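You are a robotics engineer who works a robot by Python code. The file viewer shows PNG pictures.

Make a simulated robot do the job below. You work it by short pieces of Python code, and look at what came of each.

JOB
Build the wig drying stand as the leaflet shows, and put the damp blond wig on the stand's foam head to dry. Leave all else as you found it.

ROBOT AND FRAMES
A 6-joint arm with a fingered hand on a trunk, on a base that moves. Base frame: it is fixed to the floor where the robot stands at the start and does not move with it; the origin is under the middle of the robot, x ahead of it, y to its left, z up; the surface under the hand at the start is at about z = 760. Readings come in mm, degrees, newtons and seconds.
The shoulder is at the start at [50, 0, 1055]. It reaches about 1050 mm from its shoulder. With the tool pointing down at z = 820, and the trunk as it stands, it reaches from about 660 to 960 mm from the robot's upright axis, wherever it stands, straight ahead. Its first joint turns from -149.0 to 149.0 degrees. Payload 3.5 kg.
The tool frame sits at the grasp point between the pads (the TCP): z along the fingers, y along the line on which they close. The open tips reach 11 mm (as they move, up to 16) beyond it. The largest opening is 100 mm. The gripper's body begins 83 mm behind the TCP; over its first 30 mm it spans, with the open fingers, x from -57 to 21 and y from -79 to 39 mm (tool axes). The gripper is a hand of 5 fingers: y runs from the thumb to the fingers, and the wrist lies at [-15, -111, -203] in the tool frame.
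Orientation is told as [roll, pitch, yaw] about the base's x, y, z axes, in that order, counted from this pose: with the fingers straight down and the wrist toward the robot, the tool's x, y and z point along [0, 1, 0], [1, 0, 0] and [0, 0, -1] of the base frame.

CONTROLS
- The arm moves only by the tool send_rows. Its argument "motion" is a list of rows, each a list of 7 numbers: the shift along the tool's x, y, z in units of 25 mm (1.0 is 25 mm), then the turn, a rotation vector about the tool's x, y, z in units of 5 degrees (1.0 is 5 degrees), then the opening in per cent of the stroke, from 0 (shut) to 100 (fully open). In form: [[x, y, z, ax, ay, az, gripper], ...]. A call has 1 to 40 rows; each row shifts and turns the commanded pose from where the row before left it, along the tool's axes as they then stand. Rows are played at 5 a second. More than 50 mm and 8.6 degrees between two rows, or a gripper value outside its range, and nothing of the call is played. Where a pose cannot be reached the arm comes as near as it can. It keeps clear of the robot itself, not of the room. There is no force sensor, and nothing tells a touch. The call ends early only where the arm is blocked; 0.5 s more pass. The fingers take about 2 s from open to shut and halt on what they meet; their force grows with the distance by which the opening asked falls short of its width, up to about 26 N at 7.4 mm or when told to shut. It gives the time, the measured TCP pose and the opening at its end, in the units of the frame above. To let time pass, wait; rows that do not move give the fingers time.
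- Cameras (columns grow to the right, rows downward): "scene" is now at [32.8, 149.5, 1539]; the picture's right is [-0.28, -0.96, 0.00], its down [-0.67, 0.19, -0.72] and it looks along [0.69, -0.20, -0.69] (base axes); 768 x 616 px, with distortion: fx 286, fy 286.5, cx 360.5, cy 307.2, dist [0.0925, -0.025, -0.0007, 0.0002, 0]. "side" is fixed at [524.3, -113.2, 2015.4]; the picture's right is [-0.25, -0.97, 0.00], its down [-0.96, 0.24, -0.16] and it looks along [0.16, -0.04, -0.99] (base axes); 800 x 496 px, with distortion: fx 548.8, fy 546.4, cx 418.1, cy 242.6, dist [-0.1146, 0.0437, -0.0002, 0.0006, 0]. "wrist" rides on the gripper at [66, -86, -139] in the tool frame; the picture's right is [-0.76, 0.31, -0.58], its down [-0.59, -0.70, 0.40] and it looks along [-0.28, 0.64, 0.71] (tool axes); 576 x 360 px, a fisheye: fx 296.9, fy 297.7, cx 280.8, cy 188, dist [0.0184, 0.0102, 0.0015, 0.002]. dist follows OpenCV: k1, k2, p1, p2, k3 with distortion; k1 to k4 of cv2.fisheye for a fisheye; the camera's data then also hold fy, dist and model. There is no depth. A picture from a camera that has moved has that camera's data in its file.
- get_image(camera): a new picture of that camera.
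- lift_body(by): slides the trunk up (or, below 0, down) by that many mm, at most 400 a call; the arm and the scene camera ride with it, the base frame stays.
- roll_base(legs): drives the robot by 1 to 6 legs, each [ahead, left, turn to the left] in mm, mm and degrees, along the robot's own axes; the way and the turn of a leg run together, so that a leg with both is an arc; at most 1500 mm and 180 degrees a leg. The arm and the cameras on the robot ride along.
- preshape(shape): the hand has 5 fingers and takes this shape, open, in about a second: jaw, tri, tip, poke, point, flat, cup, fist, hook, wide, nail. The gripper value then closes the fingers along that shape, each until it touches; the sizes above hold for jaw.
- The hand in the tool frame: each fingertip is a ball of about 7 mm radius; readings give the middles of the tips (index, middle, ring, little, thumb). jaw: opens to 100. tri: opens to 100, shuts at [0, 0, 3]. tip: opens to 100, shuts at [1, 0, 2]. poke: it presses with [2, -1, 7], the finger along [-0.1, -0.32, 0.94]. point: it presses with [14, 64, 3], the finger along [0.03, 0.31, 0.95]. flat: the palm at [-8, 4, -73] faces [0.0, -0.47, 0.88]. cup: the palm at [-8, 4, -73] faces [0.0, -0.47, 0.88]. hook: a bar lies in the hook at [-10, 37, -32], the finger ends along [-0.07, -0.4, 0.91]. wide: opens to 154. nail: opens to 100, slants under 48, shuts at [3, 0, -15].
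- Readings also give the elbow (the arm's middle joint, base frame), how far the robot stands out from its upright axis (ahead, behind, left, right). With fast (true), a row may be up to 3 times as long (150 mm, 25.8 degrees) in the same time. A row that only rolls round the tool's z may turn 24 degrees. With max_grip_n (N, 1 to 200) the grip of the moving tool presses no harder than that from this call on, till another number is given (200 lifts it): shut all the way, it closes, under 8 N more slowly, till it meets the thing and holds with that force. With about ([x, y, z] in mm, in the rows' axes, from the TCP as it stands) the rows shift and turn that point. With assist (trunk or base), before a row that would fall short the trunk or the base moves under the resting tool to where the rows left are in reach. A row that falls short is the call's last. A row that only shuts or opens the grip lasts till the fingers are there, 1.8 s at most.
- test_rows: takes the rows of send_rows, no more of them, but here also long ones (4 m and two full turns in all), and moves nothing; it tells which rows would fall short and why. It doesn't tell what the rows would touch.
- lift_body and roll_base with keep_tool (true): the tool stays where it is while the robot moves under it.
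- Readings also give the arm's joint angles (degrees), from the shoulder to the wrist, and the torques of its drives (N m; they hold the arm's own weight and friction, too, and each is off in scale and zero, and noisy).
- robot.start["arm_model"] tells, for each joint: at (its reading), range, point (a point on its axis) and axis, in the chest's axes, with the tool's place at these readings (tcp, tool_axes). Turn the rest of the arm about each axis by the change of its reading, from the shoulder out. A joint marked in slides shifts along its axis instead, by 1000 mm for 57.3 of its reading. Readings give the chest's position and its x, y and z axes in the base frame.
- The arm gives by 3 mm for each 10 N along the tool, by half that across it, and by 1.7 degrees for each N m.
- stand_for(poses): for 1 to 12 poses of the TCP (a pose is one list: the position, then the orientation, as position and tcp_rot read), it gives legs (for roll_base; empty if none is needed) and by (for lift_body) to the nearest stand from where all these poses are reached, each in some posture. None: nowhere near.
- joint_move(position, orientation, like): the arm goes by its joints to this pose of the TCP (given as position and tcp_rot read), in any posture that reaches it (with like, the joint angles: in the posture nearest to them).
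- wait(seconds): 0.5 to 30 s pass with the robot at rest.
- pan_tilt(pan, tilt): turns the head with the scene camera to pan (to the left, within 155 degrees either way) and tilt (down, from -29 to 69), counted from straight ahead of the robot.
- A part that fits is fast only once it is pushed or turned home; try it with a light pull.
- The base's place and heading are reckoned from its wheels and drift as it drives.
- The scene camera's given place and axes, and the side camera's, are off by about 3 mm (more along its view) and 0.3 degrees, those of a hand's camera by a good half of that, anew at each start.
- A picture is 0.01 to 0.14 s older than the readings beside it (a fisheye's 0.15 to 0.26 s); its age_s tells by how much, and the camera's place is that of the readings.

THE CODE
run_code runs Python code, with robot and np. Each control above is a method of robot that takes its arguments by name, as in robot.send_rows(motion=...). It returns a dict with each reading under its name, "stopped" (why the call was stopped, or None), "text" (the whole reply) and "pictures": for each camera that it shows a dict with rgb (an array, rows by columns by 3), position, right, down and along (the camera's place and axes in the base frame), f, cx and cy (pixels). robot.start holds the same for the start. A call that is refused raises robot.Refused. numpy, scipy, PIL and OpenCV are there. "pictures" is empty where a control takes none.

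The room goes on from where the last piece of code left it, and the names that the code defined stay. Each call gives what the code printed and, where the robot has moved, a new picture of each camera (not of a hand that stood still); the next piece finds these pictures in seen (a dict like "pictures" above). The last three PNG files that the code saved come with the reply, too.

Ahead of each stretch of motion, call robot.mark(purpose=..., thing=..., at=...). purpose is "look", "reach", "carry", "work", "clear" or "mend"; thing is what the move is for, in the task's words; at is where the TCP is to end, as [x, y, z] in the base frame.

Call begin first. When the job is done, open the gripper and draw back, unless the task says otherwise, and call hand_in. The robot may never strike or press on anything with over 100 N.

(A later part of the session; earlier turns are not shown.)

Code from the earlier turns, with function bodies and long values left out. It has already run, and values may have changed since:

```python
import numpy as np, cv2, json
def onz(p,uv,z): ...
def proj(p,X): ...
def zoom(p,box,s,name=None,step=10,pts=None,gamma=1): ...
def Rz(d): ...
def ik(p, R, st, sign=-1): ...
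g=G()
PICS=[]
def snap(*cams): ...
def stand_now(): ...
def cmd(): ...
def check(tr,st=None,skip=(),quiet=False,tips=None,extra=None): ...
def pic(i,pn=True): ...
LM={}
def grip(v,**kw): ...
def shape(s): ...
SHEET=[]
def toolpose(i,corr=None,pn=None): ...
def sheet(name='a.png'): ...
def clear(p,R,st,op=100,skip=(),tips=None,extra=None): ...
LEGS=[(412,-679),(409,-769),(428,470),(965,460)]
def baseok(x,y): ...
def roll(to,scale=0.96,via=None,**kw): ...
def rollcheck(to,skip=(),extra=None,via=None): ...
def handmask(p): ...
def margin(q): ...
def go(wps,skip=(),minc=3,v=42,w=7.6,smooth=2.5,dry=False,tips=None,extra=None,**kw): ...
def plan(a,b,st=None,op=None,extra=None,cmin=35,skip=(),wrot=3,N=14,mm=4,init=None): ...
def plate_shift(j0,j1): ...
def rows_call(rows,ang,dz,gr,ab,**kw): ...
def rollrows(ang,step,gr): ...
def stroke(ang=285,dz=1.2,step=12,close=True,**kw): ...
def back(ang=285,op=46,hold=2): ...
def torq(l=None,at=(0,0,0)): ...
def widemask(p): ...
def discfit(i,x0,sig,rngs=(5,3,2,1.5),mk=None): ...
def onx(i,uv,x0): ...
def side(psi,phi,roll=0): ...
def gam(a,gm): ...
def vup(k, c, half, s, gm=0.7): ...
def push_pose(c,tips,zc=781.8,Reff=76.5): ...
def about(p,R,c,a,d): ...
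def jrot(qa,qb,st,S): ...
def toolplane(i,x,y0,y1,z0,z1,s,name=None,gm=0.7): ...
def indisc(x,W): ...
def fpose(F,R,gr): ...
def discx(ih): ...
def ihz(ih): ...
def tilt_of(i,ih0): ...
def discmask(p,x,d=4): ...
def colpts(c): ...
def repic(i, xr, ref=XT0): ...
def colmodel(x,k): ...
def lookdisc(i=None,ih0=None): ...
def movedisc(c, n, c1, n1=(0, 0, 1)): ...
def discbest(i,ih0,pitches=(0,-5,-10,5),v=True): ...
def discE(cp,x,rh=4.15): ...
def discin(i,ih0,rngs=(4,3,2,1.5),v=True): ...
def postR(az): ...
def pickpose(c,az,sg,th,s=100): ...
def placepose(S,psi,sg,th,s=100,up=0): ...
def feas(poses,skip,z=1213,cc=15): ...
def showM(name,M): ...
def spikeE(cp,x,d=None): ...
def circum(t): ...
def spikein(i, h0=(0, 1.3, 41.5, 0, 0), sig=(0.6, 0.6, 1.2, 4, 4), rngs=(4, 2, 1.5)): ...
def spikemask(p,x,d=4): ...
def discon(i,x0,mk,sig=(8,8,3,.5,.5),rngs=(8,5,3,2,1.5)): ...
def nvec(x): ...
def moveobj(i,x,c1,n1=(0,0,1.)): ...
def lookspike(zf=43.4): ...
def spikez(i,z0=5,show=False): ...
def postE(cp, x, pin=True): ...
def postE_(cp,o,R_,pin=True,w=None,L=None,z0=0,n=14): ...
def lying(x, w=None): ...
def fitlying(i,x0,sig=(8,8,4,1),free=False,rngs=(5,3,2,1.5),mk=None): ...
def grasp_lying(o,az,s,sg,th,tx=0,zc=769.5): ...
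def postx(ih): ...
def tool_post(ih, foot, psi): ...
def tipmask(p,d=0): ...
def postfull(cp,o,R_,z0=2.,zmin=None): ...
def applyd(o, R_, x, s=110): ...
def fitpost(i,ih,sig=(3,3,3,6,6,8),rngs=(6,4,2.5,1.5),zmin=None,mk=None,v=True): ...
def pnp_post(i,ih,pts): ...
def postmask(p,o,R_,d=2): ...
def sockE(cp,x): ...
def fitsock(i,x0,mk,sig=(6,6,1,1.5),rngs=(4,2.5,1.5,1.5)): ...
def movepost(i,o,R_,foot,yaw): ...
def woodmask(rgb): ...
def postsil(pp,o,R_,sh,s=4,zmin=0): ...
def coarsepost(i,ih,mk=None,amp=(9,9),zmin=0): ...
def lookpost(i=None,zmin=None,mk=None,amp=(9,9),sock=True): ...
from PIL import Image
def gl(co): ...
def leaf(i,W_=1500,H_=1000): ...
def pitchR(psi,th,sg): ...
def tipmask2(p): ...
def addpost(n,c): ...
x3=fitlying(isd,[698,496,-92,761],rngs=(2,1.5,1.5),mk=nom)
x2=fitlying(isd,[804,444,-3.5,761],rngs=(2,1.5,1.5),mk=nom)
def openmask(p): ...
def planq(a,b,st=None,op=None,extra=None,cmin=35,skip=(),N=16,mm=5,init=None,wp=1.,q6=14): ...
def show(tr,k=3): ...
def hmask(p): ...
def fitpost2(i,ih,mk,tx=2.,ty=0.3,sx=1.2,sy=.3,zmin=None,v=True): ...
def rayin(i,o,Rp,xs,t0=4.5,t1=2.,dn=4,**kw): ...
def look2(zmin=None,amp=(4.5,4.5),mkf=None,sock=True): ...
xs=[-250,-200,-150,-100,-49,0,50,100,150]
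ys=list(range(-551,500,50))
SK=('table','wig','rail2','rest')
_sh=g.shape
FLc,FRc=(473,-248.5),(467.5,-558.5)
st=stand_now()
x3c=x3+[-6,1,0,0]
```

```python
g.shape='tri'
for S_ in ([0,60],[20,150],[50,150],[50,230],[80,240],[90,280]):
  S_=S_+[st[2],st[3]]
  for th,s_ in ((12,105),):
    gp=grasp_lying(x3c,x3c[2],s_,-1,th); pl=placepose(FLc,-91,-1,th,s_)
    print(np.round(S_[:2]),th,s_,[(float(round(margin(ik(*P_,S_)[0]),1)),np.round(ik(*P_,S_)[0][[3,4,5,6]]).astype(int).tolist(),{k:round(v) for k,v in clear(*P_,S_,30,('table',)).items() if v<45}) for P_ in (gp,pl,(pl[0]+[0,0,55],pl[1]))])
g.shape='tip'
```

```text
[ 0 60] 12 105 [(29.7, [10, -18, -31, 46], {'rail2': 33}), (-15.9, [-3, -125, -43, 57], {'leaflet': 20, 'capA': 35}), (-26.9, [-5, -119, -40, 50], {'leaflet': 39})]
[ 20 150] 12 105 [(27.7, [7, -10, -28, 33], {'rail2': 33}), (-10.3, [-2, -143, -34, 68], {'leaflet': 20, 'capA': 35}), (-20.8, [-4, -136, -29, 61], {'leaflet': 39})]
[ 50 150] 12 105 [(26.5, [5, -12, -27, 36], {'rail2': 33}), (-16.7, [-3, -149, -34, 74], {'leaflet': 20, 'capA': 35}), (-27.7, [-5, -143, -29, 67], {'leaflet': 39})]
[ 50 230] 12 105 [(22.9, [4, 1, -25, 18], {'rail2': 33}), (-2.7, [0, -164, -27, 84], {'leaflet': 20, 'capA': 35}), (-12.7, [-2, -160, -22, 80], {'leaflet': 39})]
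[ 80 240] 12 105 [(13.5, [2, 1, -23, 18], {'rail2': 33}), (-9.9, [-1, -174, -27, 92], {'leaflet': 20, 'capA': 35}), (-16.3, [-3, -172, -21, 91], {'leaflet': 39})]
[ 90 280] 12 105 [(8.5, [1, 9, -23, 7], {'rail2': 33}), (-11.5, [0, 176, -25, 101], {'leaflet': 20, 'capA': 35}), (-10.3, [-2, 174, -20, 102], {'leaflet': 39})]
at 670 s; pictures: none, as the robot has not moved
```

```python
def mapM(Ms,names):
    print(' '*6+''.join('%-*s'%(len(ys)+2,n[:len(ys)+1]) for n in names))
    for a_,X in enumerate(xs): print('%5d '%X+'  '.join(''.join('#' if v else '.' for v in M[a_]) for M in Ms))
    print(' '*6+'  '.join(''.join('0' if abs(Y)<25 else ('|' if round(Y/50)%4==0 else ' ') for Y in ys) for M in Ms),' y from',ys[0],'to',ys[-1])
xs=[-250,-200,-150,-100,-50,0,50,100,130]; ys=list(range(-500,451,50))
g.shape='tri'
def pk(x_,sg,th,s_=100): gp=grasp_lying(x_,x_[2],s_,sg,th); return feas([gp,(gp[0]+[0,0,45],gp[1])],SK)
def plc(C_,psi,sg,th,s_=100): pl=placepose(C_,psi,sg,th,s_); return feas([pl,(pl[0]+[0,0,55],pl[1])],SK+('sockets',))
mapM([pk(x3c,-1,0),pk(x3c,-1,15),pk(x3c,1,0),pk(x2,-1,0,90),pk(x2,1,0,90)],['P3 - 0','P3 - 15','P3 + 0','P2 - 0','P2 + 0'])
mapM([plc(FLc,-91,-1,12),plc(FLc,-1,-1,0),plc(FLc,-1,-1,15),plc(FLc,-1,1,0),plc(FLc,89,1,12)],['FL -91 - 12','FL -1 - 0','FL -1 - 15','FL -1 + 0','FL 89 + 12'])
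mapM([plc(FRc,-91,-1,0),plc(FRc,-91,-1,15),plc(FRc,-1,-1,0),plc(FRc,-1,1,0),plc(FRc,89,1,0)],['FR -91 - 0','FR -91 - 15','FR -1 - 0','FR -1 + 0','FR 89 + 0'])
g.shape='tip'
```

```text
P3 - 0                P3 - 15               P3 + 0                P2 - 0                P2 + 0                
 -250 ....................  ....................  ....................  ....................  ....................
 -200 ..............######  .............#######  ....................  ....................  ....................
 -150 ...........#########  ..........##########  ....................  ....................  ....................
 -100 ..........##########  .........###########  ....................  ....................  ....................
  -50 ........############  .......#############  ....................  ....................  ....................
    0 .......#############  ......##############  ....................  ....................  ....................
   50 ......##############  .....###############  .............###....  ....................  ....................
  100 ......#########.....  .....##########.....  ...........#####....  ................##..  .................#..
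  130 .....#########......  ....#########.......  ..........######....  ....................  ....................
        |   |   0   |   |     |   |   0   |   |     |   |   0   |   |     |   |   0   |   |     |   |   0   |   |   y from -500 to 450
      FL -91 - 12           FL -1 - 0             FL -1 - 15            FL -1 + 0             FL 89 + 12            
 -250 ###################.  ###############.....  ######..............  ############......#.  ###########.........
 -200 ####################  ###############.....  #.....##............  ############.....###  ############........
 -150 ####################  .......#########....  ........##..........  #####...........####  #############.......
 -100 #######.....#######.  .........########...  .........###........  ###............#####  ...###########......
  -50 #####.........###...  ..........#######...  ..........####......  ##............######  ......########......
    0 ####................  ..........#######...  ...........######...  #.............######  .......########.....
   50 ###................#  ...........######...  ............######..  #..............#####  ........#####.......
  100 ##...............#..  ...........###......  ............#####...  ...............###..  .........#..........
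  130 .#..................  ...........#........  ............###.....  ...............#....  ....................
        |   |   0   |   |     |   |   0   |   |     |   |   0   |   |     |   |   0   |   |     |   |   0   |   |   y from -500 to 450
      FR -91 - 0            FR -91 - 15           FR -1 - 0             FR -1 + 0             FR 89 + 0             
 -250 #############.......  #############.......  #########...........  ######......#.......  ####................
 -200 ##############......  ##############......  #########...........  ######.....##.......  #####...............
 -150 #############.......  ##############......  .#########..........  ..........####......  ######..............
 -100 ###.#######.........  .......######.......  ...#######..........  .........######.....  #######.............
  -50 ........##..........  ........###...###...  ....#######.........  ........#######.....  ########............
    0 ................#...  .............####...  ....#######.........  ........#######.....  ######..............
   50 ..............###...  ............####....  .....#####..........  .........#######....  .####...............
  100 .............#####..  ...........#####....  .....##.............  .........#######....  ..#.................
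  130 ............####....  ...........#####....  ....................  .........#######....  ....................
        |   |   0   |   |     |   |   0   |   |     |   |   0   |   |     |   |   0   |   |     |   |   0   |   |   y from -500 to 450
at 670 s; pictures: none, as the robot has not moved
```

```python
g.shape='tri'
for S_ in ([-30,100],[0,100],[0,150],[0,200],[20,200],[0,250],[30,250],[-30,250]):
  S_=S_+[st[2],st[3]]
  for th,s_ in ((0,100),(10,100)):
    gp=grasp_lying(x3c,x3c[2],s_,-1,th); pl=placepose(FLc,-1,-1,th,s_)
    print(np.round(S_[:2]),th,s_,[(float(round(margin(ik(*P_,S_)[0]),1)),np.round(ik(*P_,S_)[0][[3,4,5,6]]).astype(int).tolist(),{k:round(v) for k,v in clear(*P_,S_,30,('table',)).items() if v<45}) for P_ in (gp,pl,(pl[0]+[0,0,55],pl[1]))])
g.shape='tip'
```

```text
[-30 100] 0 100 [(31.3, [11, -28, -39, 46], {'rail2': 34}), (18.2, [7, 86, -97, 148], {'sockets': 44}), (17.9, [6, 86, -97, 152], {})]
[-30 100] 10 100 [(30.4, [10, -16, -32, 40], {'rail2': 34}), (15.8, [7, 79, -93, 156], {'sockets': 44}), (11.0, [5, 80, -94, 161], {})]
[  0 100] 0 100 [(30.5, [10, -29, -39, 48], {'rail2': 34}), (15.7, [7, 84, -99, 147], {'sockets': 44}), (15.3, [5, 85, -100, 151], {})]
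[  0 100] 10 100 [(29.5, [9, -17, -31, 43], {'rail2': 34}), (17.0, [6, 78, -95, 155], {'sockets': 44}), (12.1, [4, 78, -96, 160], {})]
[  0 150] 0 100 [(29.8, [8, -26, -37, 43], {'rail2': 34}), (13.6, [9, 83, -101, 149], {'sockets': 44}), (13.1, [7, 84, -102, 153], {})]
[  0 150] 10 100 [(28.8, [8, -12, -30, 35], {'rail2': 34}), (15.4, [8, 77, -98, 157], {'sockets': 44}), (10.8, [7, 77, -99, 161], {})]
[  0 200] 0 100 [(29.1, [7, -23, -34, 37], {'rail2': 34}), (11.7, [11, 83, -103, 151], {'sockets': 44}), (11.2, [10, 84, -104, 155], {})]
[  0 200] 10 100 [(28.1, [7, -7, -28, 26], {'rail2': 34}), (13.9, [10, 76, -100, 158], {'sockets': 44}), (9.6, [9, 77, -101, 162], {})]
[ 20 200] 0 100 [(28.4, [6, -24, -34, 38], {'rail2': 34}), (10.2, [11, 82, -105, 150], {'sockets': 44}), (9.6, [10, 83, -105, 154], {})]
[ 20 200] 10 100 [(27.4, [6, -8, -28, 27], {'rail2': 34}), (13.6, [10, 75, -101, 157], {'sockets': 44}), (10.2, [9, 76, -102, 162], {})]
[  0 250] 0 100 [(28.5, [7, -19, -32, 29], {'rail2': 34}), (10.1, [14, 82, -105, 152], {'sockets': 44}), (9.6, [12, 83, -105, 156], {})]
[  0 250] 10 100 [(27.7, [6, 0, -28, 16], {'rail2': 34}), (12.7, [13, 76, -102, 159], {'sockets': 44}), (8.5, [12, 77, -103, 163], {})]
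[ 30 250] 0 100 [(27.4, [5, -20, -31, 32], {'rail2': 34}), (7.9, [13, 81, -107, 152], {'sockets': 44}), (7.3, [12, 82, -108, 156], {})]
[ 30 250] 10 100 [(26.5, [5, -1, -26, 17], {'rail2': 34}), (11.1, [12, 74, -104, 158], {'sockets': 44}), (9.4, [11, 76, -105, 163], {})]
[-30 250] 0 100 [(29.6, [8, -18, -33, 28], {'rail2': 34}), (12.3, [14, 84, -103, 153], {'sockets': 44}), (11.9, [13, 85, -103, 157], {})]
[-30 250] 10 100 [(28.8, [8, 1, -29, 15], {'rail2': 34}), (11.8, [13, 77, -100, 160], {'sockets': 44}), (7.7, [12, 78, -100, 164], {})]
at 670 s; pictures: none, as the robot has not moved
```

```python
g.shape='tri'
for S_ in ([-60,280],[-80,250],[-100,250],[-100,320],[-60,230],[-120,280]):
  S_=S_+[st[2],st[3]]
  for th,s_ in ((12,104),):
    gp=grasp_lying(x3c,x3c[2],s_,-1,th); pl=placepose(FLc,-91,-1,th,s_)
    print(np.round(S_[:2]),th,s_,[(float(round(margin(ik(*P_,S_)[0]),1)),np.round(ik(*P_,S_)[0][[3,4,5,6]]).astype(int).tolist(),{k:round(v) for k,v in clear(*P_,S_,30,('table',)).items() if v<45}) for P_ in (gp,pl,(pl[0]+[0,0,55],pl[1]))])
g.shape='tip'
pa,Ra=cmd(); up=(pa+[-22,0,62],Ra); gp=grasp_lying(x3c,x3c[2],104,-1,12); pre=(np.array([690.,-190,1090]),gp[1])
pth=planq(up,pre,op=34,cmin=45)
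wps=[(pa+[0,0,3],Ra,32),(up[0],Ra,34,25)]+[(p_,R_,34) for p_,R_ in pth]
g.hold=0; tr=go(wps,dry=True,skip=('postBL',)); show(tr,2); check(tr[5:]);
```

```text
[-60 280] 12 104 [(29.5, [9, 10, -29, 5], {'rail2': 33}), (17.2, [5, -147, -23, 68], {'leaflet': 20, 'capA': 35}), (21.5, [4, -139, -19, 60], {'leaflet': 39})]
[-80 250] 12 104 [(30.3, [10, 6, -30, 10], {'rail2': 33}), (22.7, [5, -139, -25, 61], {'leaflet': 20, 'capA': 35}), (20.5, [4, -130, -22, 52], {'leaflet': 39})]
[-100  250] 12 104 [(30.9, [11, 6, -30, 10], {'rail2': 33}), (23.5, [6, -135, -25, 58], {'leaflet': 20, 'capA': 35}), (25.4, [4, -126, -22, 49], {'leaflet': 39})]
[-100  320] 12 104 [(30.7, [11, 14, -31, -2], {'rail2': 33}), (19.8, [8, -144, -20, 65], {'leaflet': 20, 'capA': 35}), (28.9, [7, -135, -17, 56], {'leaflet': 39})]
[-60 230] 12 104 [(29.7, [10, 4, -29, 14], {'rail2': 33}), (20.7, [4, -140, -27, 63], {'leaflet': 20, 'capA': 35}), (12.0, [2, -132, -23, 54], {'leaflet': 39})]
[-120  280] 12 104 [(31.4, [12, 10, -31, 5], {'rail2': 33}), (25.0, [7, -135, -23, 58], {'leaflet': 20, 'capA': 35}), (29.8, [6, -126, -20, 48], {'leaflet': 39})]
planq cost 0.1 viol 0.0 [-0.  0.  0.  1. -0. -0.  0. -0. -0.  0. -0. -0.  0.  0.  0.  0. -0.  0.]
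rows 22 margin 18.5 jump 10 qmin [   9.   72.    0.    4.   16.  -64. -154.] qmax [ 22.  97.   0.   6.  61. -61.  -6.] {'leaflet': 45, 'sockets': 49, 'column': 39, 'spk2': 52}
[[659, -253, 876], [658, -253, 880], [647, -253, 910], [638, -250, 942], [640, -243, 956], [646, -234, 973], [653, -223, 995], [662, -214, 1018], [670, -205, 1043], [680, -197, 1068], [689, -191, 1087]]
[[61, -61, -154], [61, -61, -153], [60, -63, -151], [57, -64, -141], [52, -64, -122], [46, -64, -101], [39, -63, -81], [33, -62, -61], [27, -62, -42], [21, -62, -23], [16, -62, -8]]
rows 17 margin 23.7 jump 10 qmin [   9.   76.    0.    4.   16.  -64. -147.] qmax [ 22.  97.   0.   6.  59. -62.  -6.] {'leaflet': 45, 'postBL': 17}
at 670 s; pictures: none, as the robot has not moved
```

```python
robot.mark(purpose='clear',thing='second wooden post in the back left socket',at=list(map(float,up[0])))
g.hold=0; go(wps,skip=('postBL',))
robot.mark(purpose='reach',thing='third wooden post',at=list(map(float,gp[0])))
shape('tri')
i=snap('wrist','side','scene')
rollcheck((-80,250))
u=np.round(proj(pic(i['side']),np.array([[662,-250,860]])).ravel())
X_=np.array([[662.9,-253,z] for z in (816,905,929)]+[[659,-564,z] for z in (816,905,929)])
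ims=[]
for k in ('side','scene'):
  for c_ in X_[[1,4]]:
    u=np.round(proj(pic(i[k]),c_[None]).ravel()); ims.append(zoom(pic(i[k]),(u[0]-25,u[1]-25,u[0]+25,u[1]+25),8,None,10,pts=proj(pic(i[k]),X_)))
Image.fromarray(np.hstack(ims)).save('a.png')
```

```text
rows 22 margin 18.5 jump 10 qmin [   9.   72.    0.    4.   16.  -64. -154.] qmax [ 22.  97.   0.   6.  61. -61.  -6.] {'leaflet': 45, 'sockets': 49, 'column': 39, 'spk2': 52}
t 675.1 at [ 689.6 -187.8 1090.1] err [-0.4  2.2  0.1] rerr [0.   0.1  0.07] w 30.0 F [-0.1  0.1  0.2] t6 -0.04
tri 98.6 [[8.7, 55.4, 0.7], [-9.7, 51.1, 5.0], [-24.7, -17.0, -40.7], [-34.2, -16.3, -48.7], [0.3, -56.8, 3.4]]
t 676.0 at [ 689.5 -187.9 1090. ] err [-0.5  2.1  0. ] rerr [-0.1  -0.1   0.27] w 98.6 F [-0.  -0.2  0.3] t6 0.01
pics {'wrist': 315, 'side': 316, 'scene': 317}
roll clear {'leaflet': 50}
at 676 s; pictures: scene, wrist, side, a.png
```

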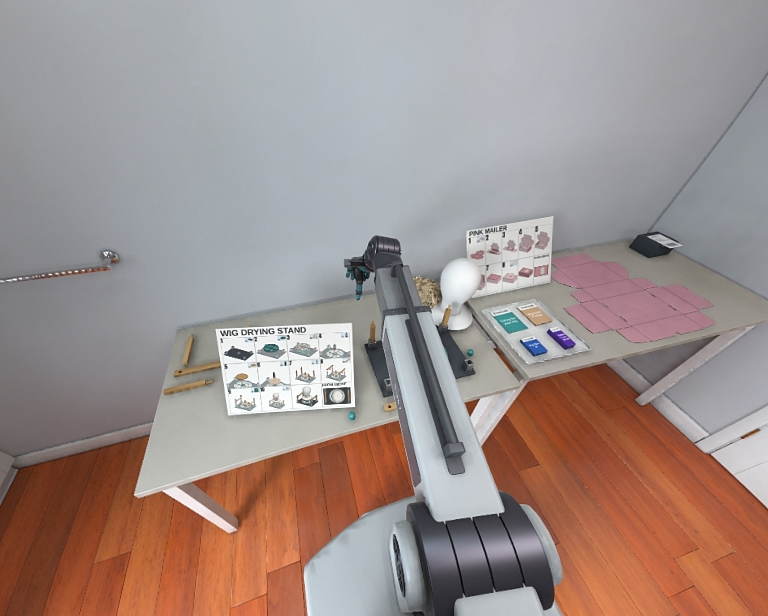

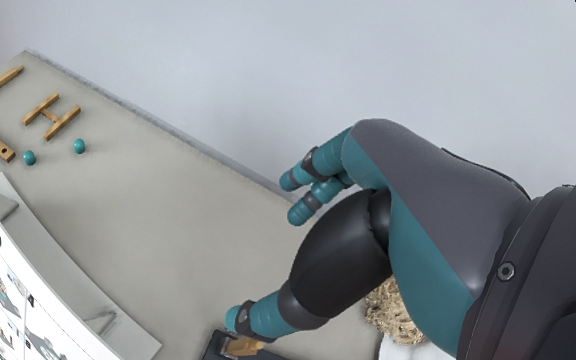

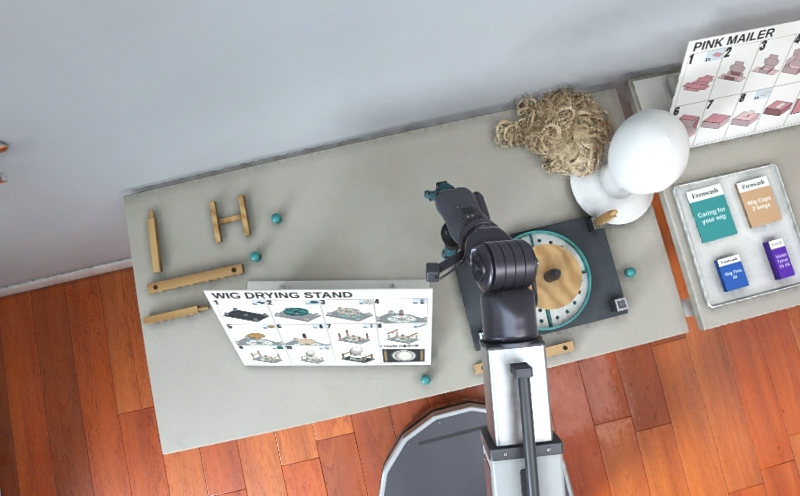

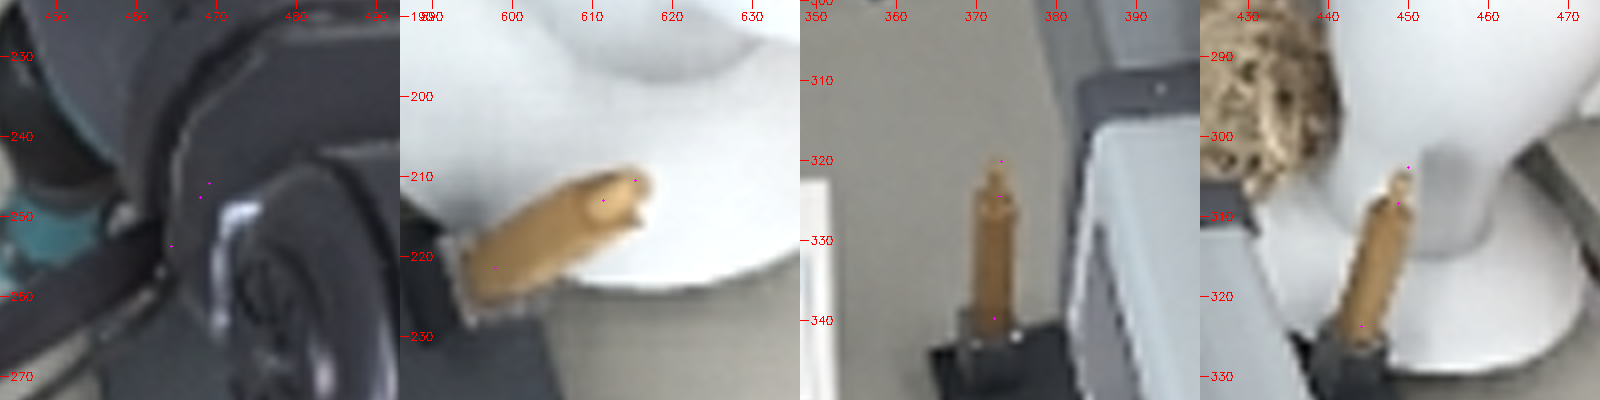

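```python
roll((-80,250),scale=1.0)
pa,Ra=cmd(); gp=grasp_lying(x3c,x3c[2],104,-1,12); hv=(gp[0]+np.array([0,-6,42]),gp[1])
pth=plan((pa,Ra),hv,op=60,cmin=45)
n_=len(pth); wps=[(p_,R_,100-(100-38)*(k+1)/n_) for k,(p_,R_) in enumerate(pth)]
g.hold=2; tr=go(wps,dry=True); show(tr,2)
```

```text
stand 12 [ -81.9  261.6    0.2 1213.4] None
t 679.0 at [ 658.   232.3 1090.3] err [0. 0. 0.] rerr [0. 0. 0.] w 99.4 F [-0.1  0.1  0.2] t6 0.0
plan cost 0.3 viol 0.0 [-2. 40. 33.  5.  2. 12. 11. -4.  2. -6. -2.  0.  0. -3.  2.]
rows 13 margin 32.9 jump 4 qmin [ -7.  72.   0.   6.  -0. -60.  -6.] qmax [  8.  97.   0.  10.  15. -33.  12.] {'table': 41, 'leaflet': 42, 'rail2': 48}
[[662, 239, 1088], [675, 292, 1060], [665, 345, 1000], [675, 370, 924], [691, 384, 847], [690, 391, 815], [690, 391, 815]]
[[15, -60, -6], [10, -53, -2], [2, -48, 6], [0, -45, 12], [4, -38, 10], [7, -33, 8], [7, -33, 8]]
at 679 s; pictures: scene, wrist, side
```

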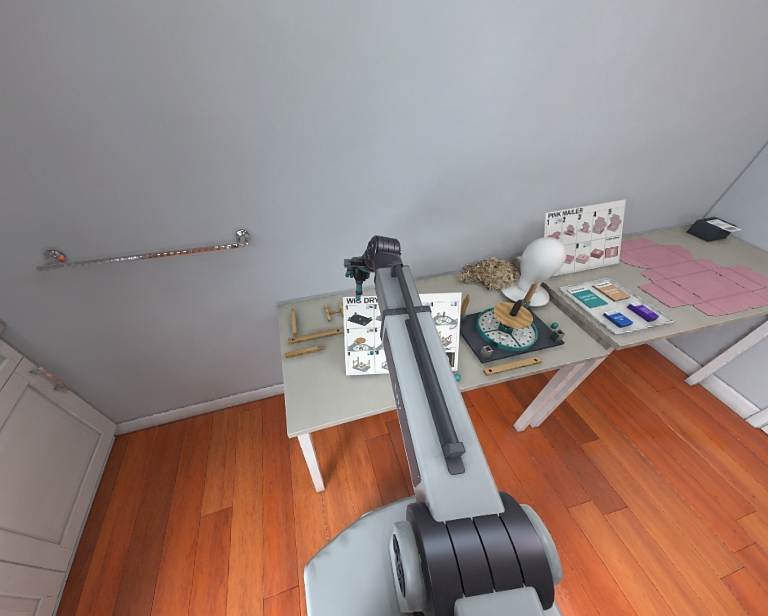

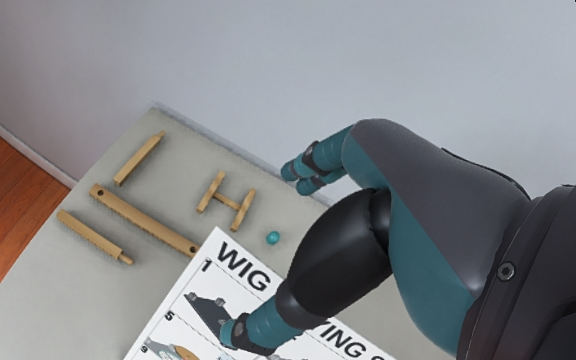

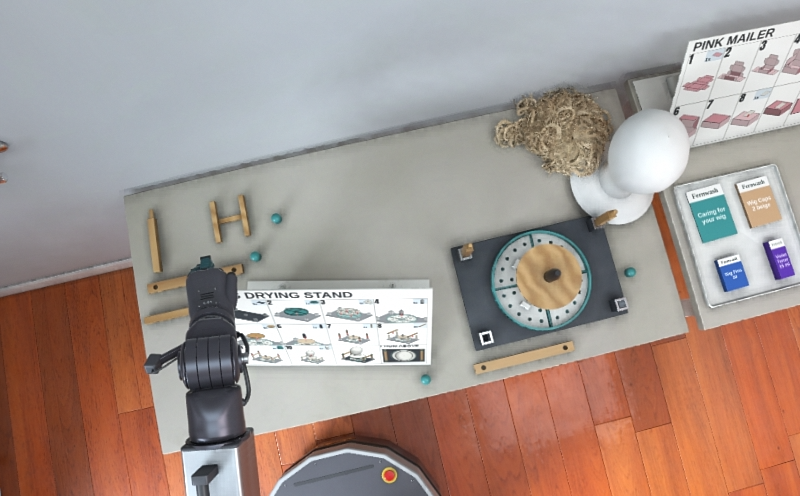

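```python
i=snap('wrist')['wrist']; pp=pic(i); SHEET.clear(); mk=handmask(pp)*0
h0=onz(pp,(100.5,194.5),772); print('rail2 hole',h0, 'leaflet corner',proj(pp,LM['LTL'][None]))
def findlying(i,x0,mk=None,R_=16):
    pp=pic(i); Wm=woodmask(pp['rgb'])-.5
    if mk is not None: Wm[mk>0]=0
    best=(-1e9,None)
    def sc(x): return (postsil(pp,*lying(x),Wm.shape,zmin=0)*Wm).sum()
    for dx in np.arange(-R_,R_+.1,2):
        for dy in np.arange(-R_,R_+.1,2):
            x=np.array(x0)+[dx,dy,0,0]; v=sc(x)
            if v>best[0]: best=(v,x)
    return fitlying(i,best[1],mk=mk,rngs=(2.5,2,1.5),sig=(4,4,2,1))
y3=findlying(i,np.r_[x3[:3],760.3],mk); y2=findlying(i,np.r_[x2[:3],760.3],mk); sheet('b.png'); print(y3-x3,y2-x2)
```

```text
pics {'wrist': 318}
rail2 hole [758.57 467.39 772.  ] leaflet corner [239.11 232.14]
318 post [692.59 512.93 -91.24 752.03] n 48 rms 0.28 [0.48 0.87 0.2  1.92]
318 post [799.78 459.84  -1.27 758.85] n 40 rms 0.73 [1.16 0.91 0.36 1.95]
[-6.74 11.97  0.42 -9.28] [-5.36 16.52  1.57 -1.51]
at 679 s; pictures: b.png
```

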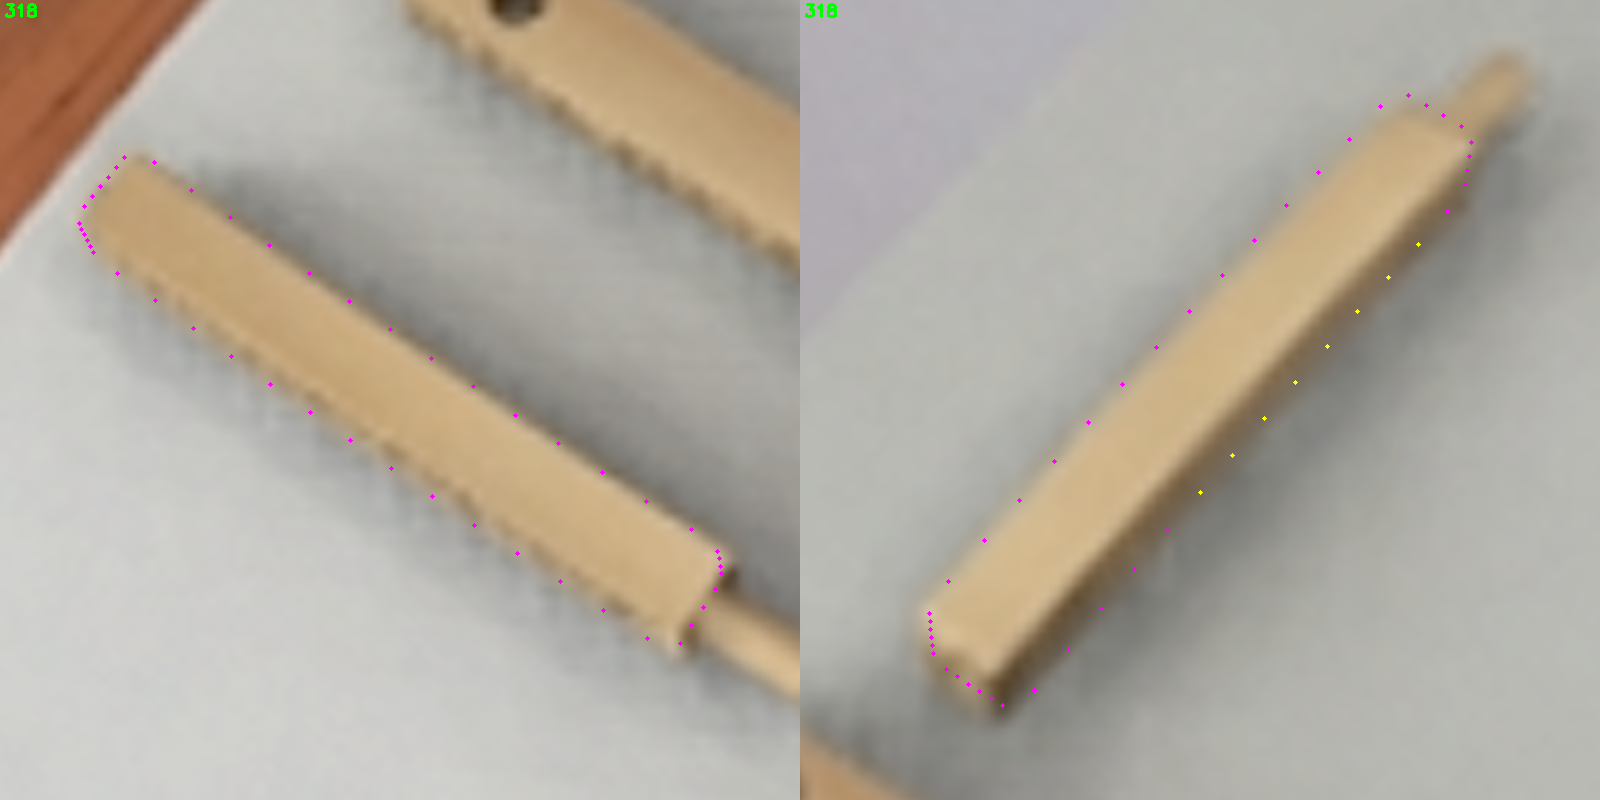

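```python
def reloc2(seen_,true_,da=0.):
    c=g.corr[g.stand]; A=Rz(da+1e-9)[:2,:2]; g.corr[g.stand]=np.r_[A@(c[:2]-np.array(seen_[:2]))+np.array(true_[:2]),c[2]+da]; print('corr',g.corr[g.stand],'stand',np.round(stand_now(),1))
reloc2((689.5,510.5),(699.3,499.5),-0.4)
x3c=np.array([699.3,499.5,-91.7,760.3])
pa,Ra=cmd(); gp=grasp_lying(x3c,x3c[2],104,-1,12); hv=(gp[0]+np.array([0,-6,42]),gp[1])
pth=plan((pa,Ra),hv,op=60,cmin=45)
n_=len(pth); wps=[(p_,R_,100-(100-38)*(k+1)/n_) for k,(p_,R_) in enumerate(pth)]
g.hold=2; go(wps)
i=snap('wrist')['wrist']; pp=pic(i); SHEET.clear()
y3=findlying(i,x3c,openmask(pp),R_=8); sheet('b.png'); print(g.last['fingertips'])
```

```text
corr [11.06  1.73 -1.58] stand [ -73.8  256.    -0.2 1213.4]
plan cost 0.3 viol 0.0 [25. 47. 26.  1. -5. 14.  1. -6.  5. -7.  1.  0. -2. -1.  1.]
rows 13 margin 33.6 jump 5 qmin [ -8.  72.   0.   6.  -1. -61.  -6.] qmax [  7.  97.   0.   9.  14. -33.  12.] {'table': 41, 'leaflet': 42, 'rail2': 44}
t 681.8 at [698.1 388.4 814.3] err [ 1.9  0.  -0.4] rerr [-0.2  -0.09 -0.08] w 36.4 F [-0.4  0.2  0.5] t6 -0.03
pics {'wrist': 319}
319 post [701.69 495.29 -92.07 760.37] n 35 rms 0.36 [0.25 0.19 0.17 0.45]
[[8.9, 26.6, 3.6], [-8.8, 25.5, 3.5], [-24.7, -17.0, -40.7], [-32.8, -14.7, -48.9], [-0.2, -28.2, 3.3]]
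at 682 s; pictures: scene, wrist, side, b.png
```

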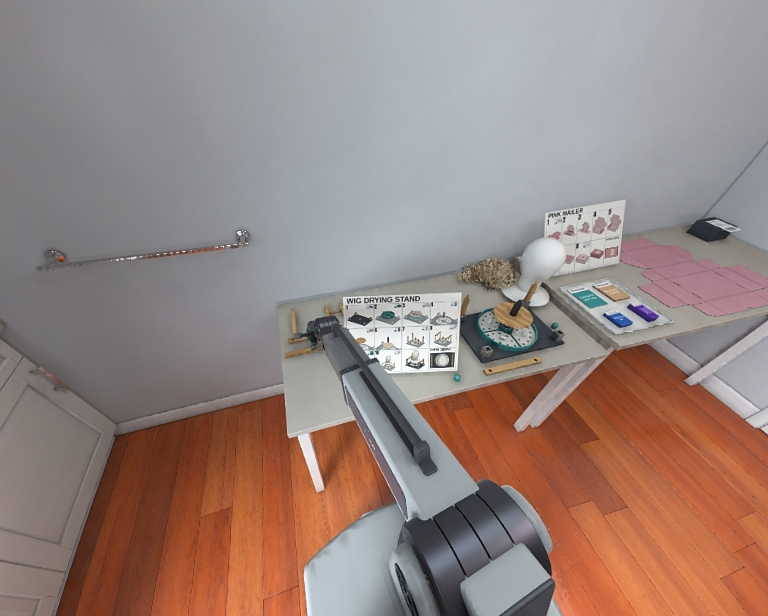

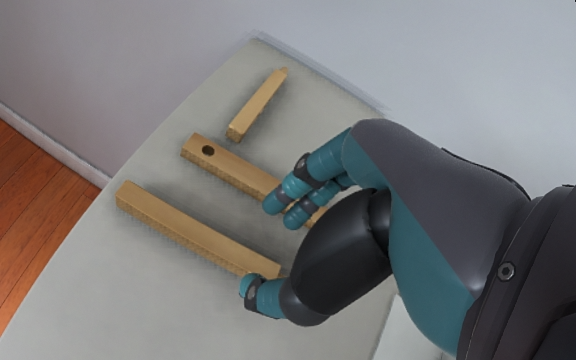

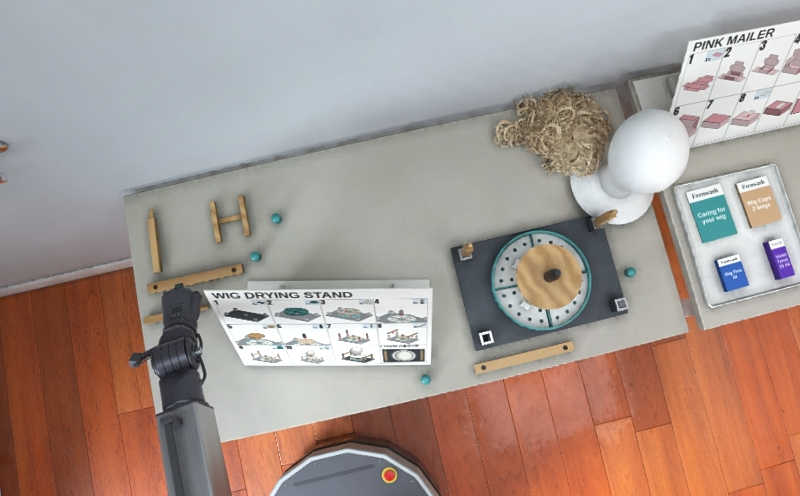

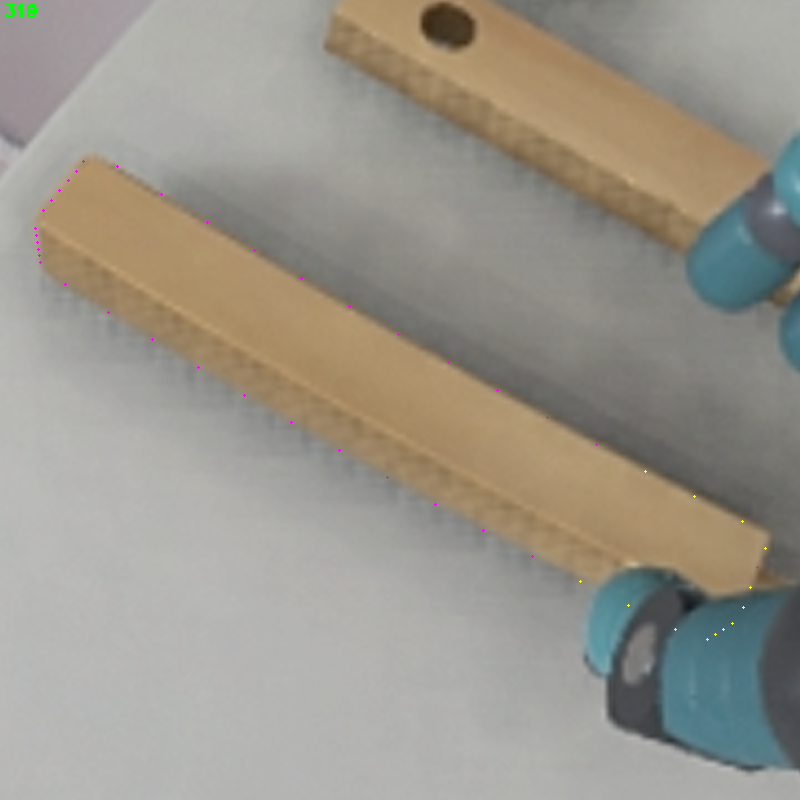

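```python
gp=grasp_lying(y3,y3[2],103,-1,11,zc=770.0); tgt=gp[0]-np.array([1.4,0,-0.2]); g.hold=0
go([(tgt+[0,-1,14],gp[1],34,14),(tgt,gp[1],24,7)],skip=('table',),smooth=1.5)
grip(0,max_grip_n=10)
i=snap('wrist')['wrist']; T,R=toolpose(i); o,Rp=lying(y3); g.ih0=(R.T@(o-T),R.T@Rp)
o,Rp,xs_=lookpost(i,sock=False,amp=(3,3),mk=openmask); print(g.ihp)
```

```text
rows 6 margin 30.3 jump 1 qmin [ -8.  68.   0.  10.   5. -33.   9.] qmax [ -8.  71.   0.  10.   7. -30.  10.] {'leaflet': 44, 'rail2': 29}
t 683.5 at [697.6 390.4 774.1] err [ 1.  -0.8  0.7] rerr [-0.09  0.2  -0.21] w 23.5 F [ 2.1  0.5 -1.4] t6 0.02
t 684.6 at [697.3 390.2 774. ] err [ 0.7 -1.   0.6] rerr [-0.09  0.3  -0.21] w 15.3 F [ 0.1 -0.3  0.2] t6 0.03
  tips [[8.3, 13.6, 3.0], [-7.8, 13.0, 3.9], [-23.2, -16.9, -43.4], [-33.5, -15.9, -49.8], [1.9, -14.0, 2.7]]
pics {'wrist': 320}
coarse [-6.   0.  -1.5  1.2 -0.7 -1. ] 2958
320 post foot [700.   497.14 764.94] lean [ -1.67 -57.26] yaw -36.8 n 69 rms 0.40 d [ 0.5  1.1 -0.3 -0.8 -0.4  1.8] sd [0.83 0.48 0.46 0.46 0.85 0.48] tips in post [[9.3, -14.2, 98.2], [9.1, 13.5, 104.3]]
foot - socket [ 37.4  747.04 -50.46]
(array([103.31,  -1.48,  29.13]), array([[ 0.17, -0.01, -0.99],
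       [-0.02, -1.  ,  0.01],
       [-0.99,  0.02, -0.17]]))
at 685 s; pictures: scene, wrist, side, b.png
```

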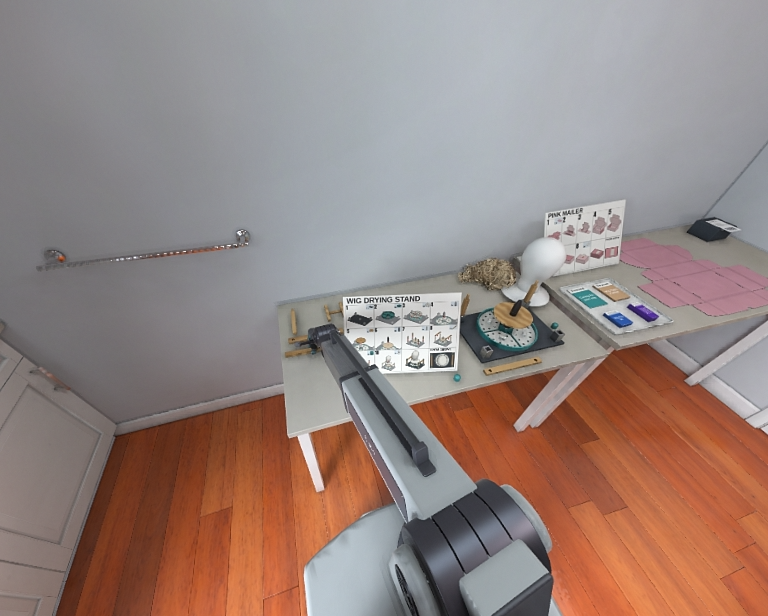

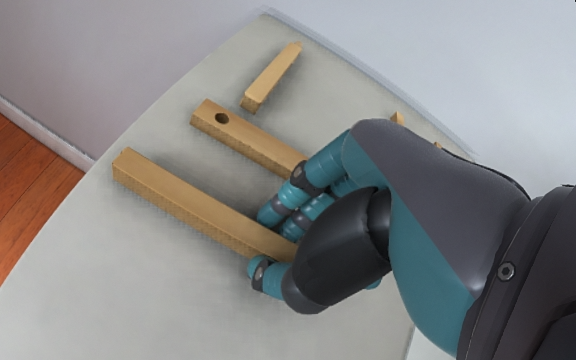

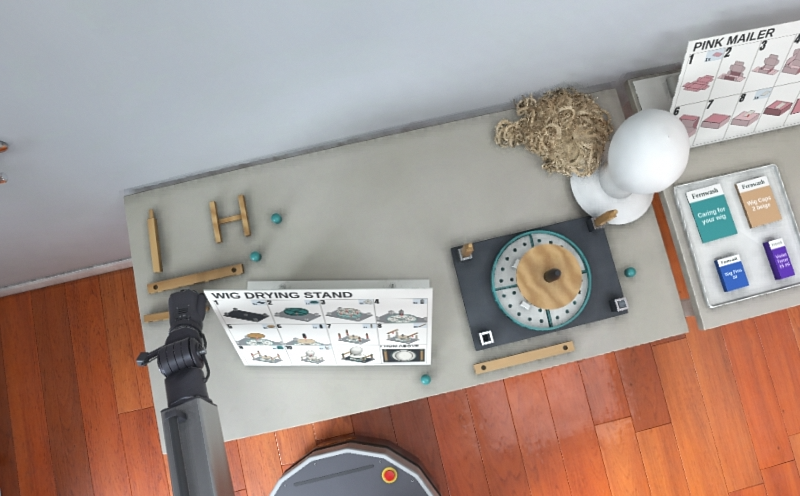

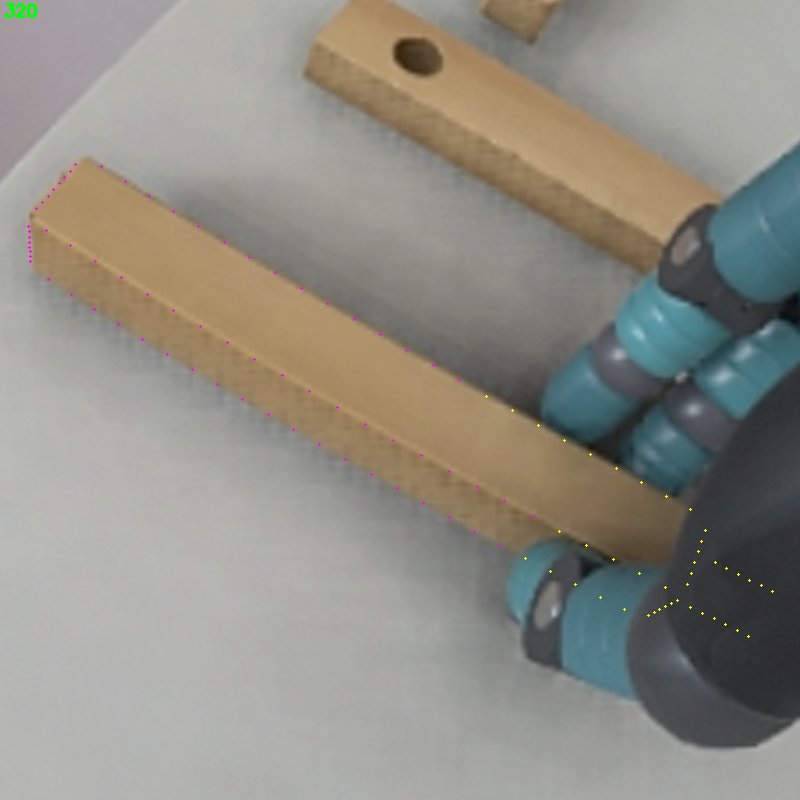

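```python
for PW in (15.4,15.6):
    SHEET.clear()
    for k,yy in ((320,y3),(309,[455.8,492.5,-97.72,760.3])):
        T,R=toolpose(k); o,Rp=lying(yy); h=coarsepost(k,(R.T@(o-T),R.T@Rp),openmask(pic(k)),(0,0)); o,Rp,h=fitpost(k,h,rngs=(2,1.5,1.5),sig=(2,2,2,2,2,4),mk=openmask(pic(k)))
```

```text
coarse [-8.   0.  -4.5  0.  -0.7 -6. ] 3016
320 post foot [697.21 494.93 769.98] lean [ -2.43 -57.24] yaw -18.0 n 67 rms 0.37 d [ 9.9  6.2  4.9 -0.4  0.9  6.9] sd [1.54 1.04 0.58 0.75 1.3  0.49] tips in post [[1.9, -18.1, 95.9], [1.5, 9.5, 102.3]]
coarse [-2.  0. -2.  0.  0.  0.] 2267
309 post foot [451.86 489.02 771.99] lean [ -6.57 -56.9 ] yaw 26.0 n 67 rms 0.28 d [ 3.5  1.3  5.9  1.1 -1.3  2. ] sd [1.43 0.83 1.28 0.65 1.22 0.48] tips in post [[-0.6, -13.9, 97.4], [0.5, 11.8, 97.6]]
coarse [-8.5  0.  -4.5  0.  -0.7 -4. ] 3028
320 post foot [698.35 495.78 767.94] lean [ -2.45 -57.24] yaw -19.5 n 67 rms 0.37 d [ 8.6  4.7  4.  -0.4  1.   4.9] sd [1.58 0.98 0.58 0.73 1.31 0.49] tips in post [[3.9, -17.1, 96.8], [3.5, 10.5, 103.2]]
coarse [-1.5  0.  -2.5  0.   0.7  0. ] 2269
309 post foot [453.48 491.04 769.57] lean [ -6.93 -56.87] yaw 10.5 n 69 rms 0.27 d [ 1.6  0.6  4.3  0.7 -1.3  2. ] sd [1.21 0.71 1.32 0.59 1.11 0.48] tips in post [[0.7, -13.2, 99.5], [1.9, 12.5, 99.9]]
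at 685 s; pictures: none, as the robot has not moved
```

```python
PW=15.6
def overlay(i,o,Rp,box,s,name=None):
    pp=pic(i); T,R=toolpose(i); tp=T+np.array(PICS[i]['tips'])@R.T; cp=np.array(pp['position']); P_=[]
    for t in tp[[0,1,4]]:
        d=(t-cp)/np.linalg.norm(t-cp); e1=np.cross(d,[0,0,1.]); e1/=np.linalg.norm(e1); e2=np.cross(d,e1)
        P_+=[t]+[t+7*(e1*np.cos(a_)+e2*np.sin(a_)) for a_ in np.linspace(0,6.283,24)]
    E=postfull(cp,o,Rp); P_+=list(o+E[:,:3]@Rp.T)
    return zoom(pp,box,s,name,20,pts=proj(pp,np.array(P_)),gamma=.8)
o,Rp=lying([701.7,495.3,-92.07,760.5]); a1=overlay(320,o,Rp,(100,135,320,305),6); o,Rp=lying([455.8,492.5,-97.72,760.3]); a2=overlay(309,o,Rp,(100,180,320,305),6)
Image.fromarray(a1).save('a.png'); Image.fromarray(a2).save('b.png')
```

```text
at 685 s; pictures: a.png, b.png
```

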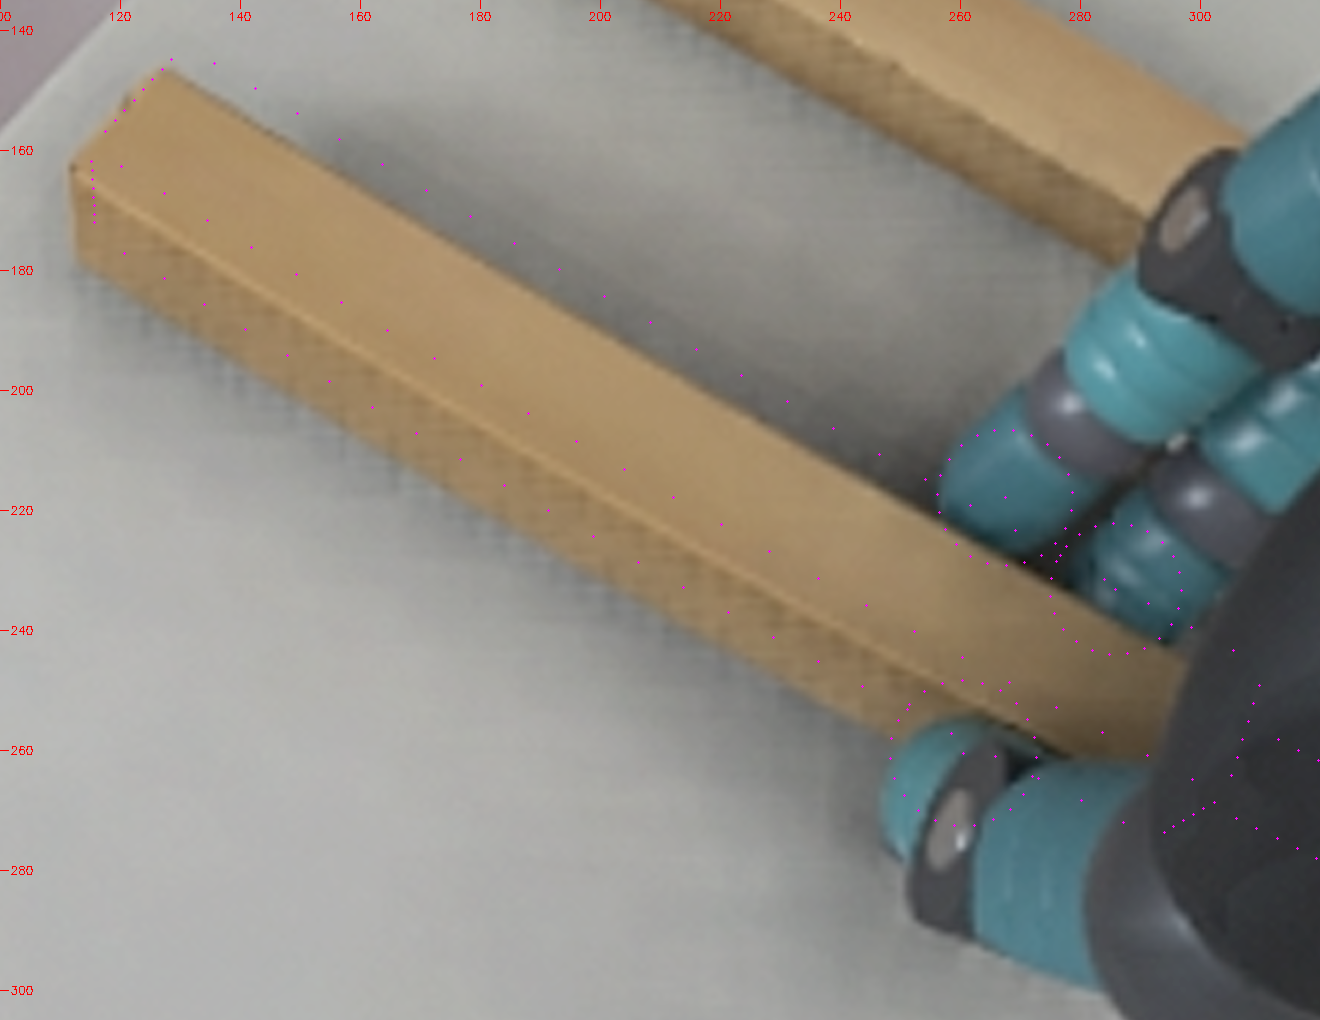

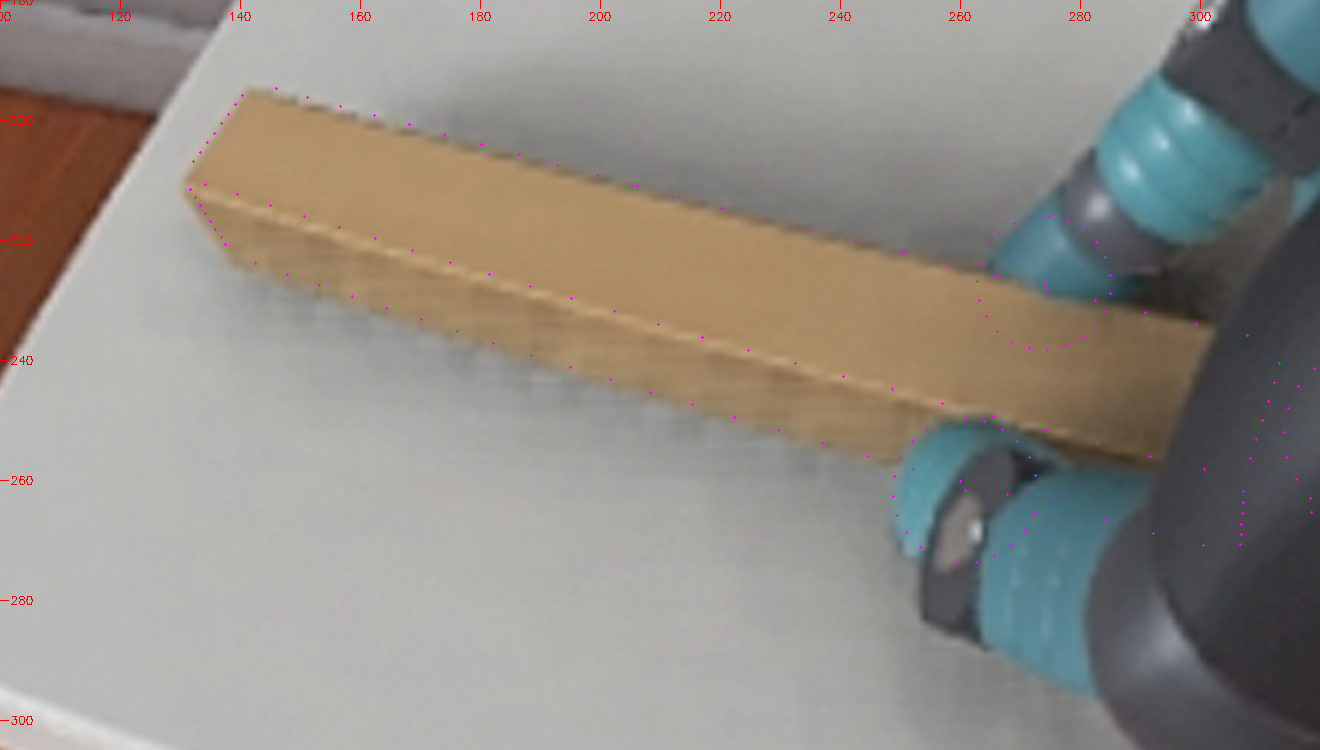

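```python
i=snap('wrist')['wrist']; print(g.last['fingertips'],g.last['gripper_width'],g.last['time_s'])
o,Rp=lying([701.7,495.3,-92.07,760.5]); overlay(i,o,Rp,(100,135,320,305),6,'a.png');
```

```text
pics {'wrist': 321}
[[8.3, 13.6, 3.0], [-7.8, 13.0, 3.9], [-23.2, -16.9, -43.4], [-33.5, -15.9, -49.8], [1.9, -14.0, 2.7]] 15.3 684.6
at 685 s; pictures: a.png
```

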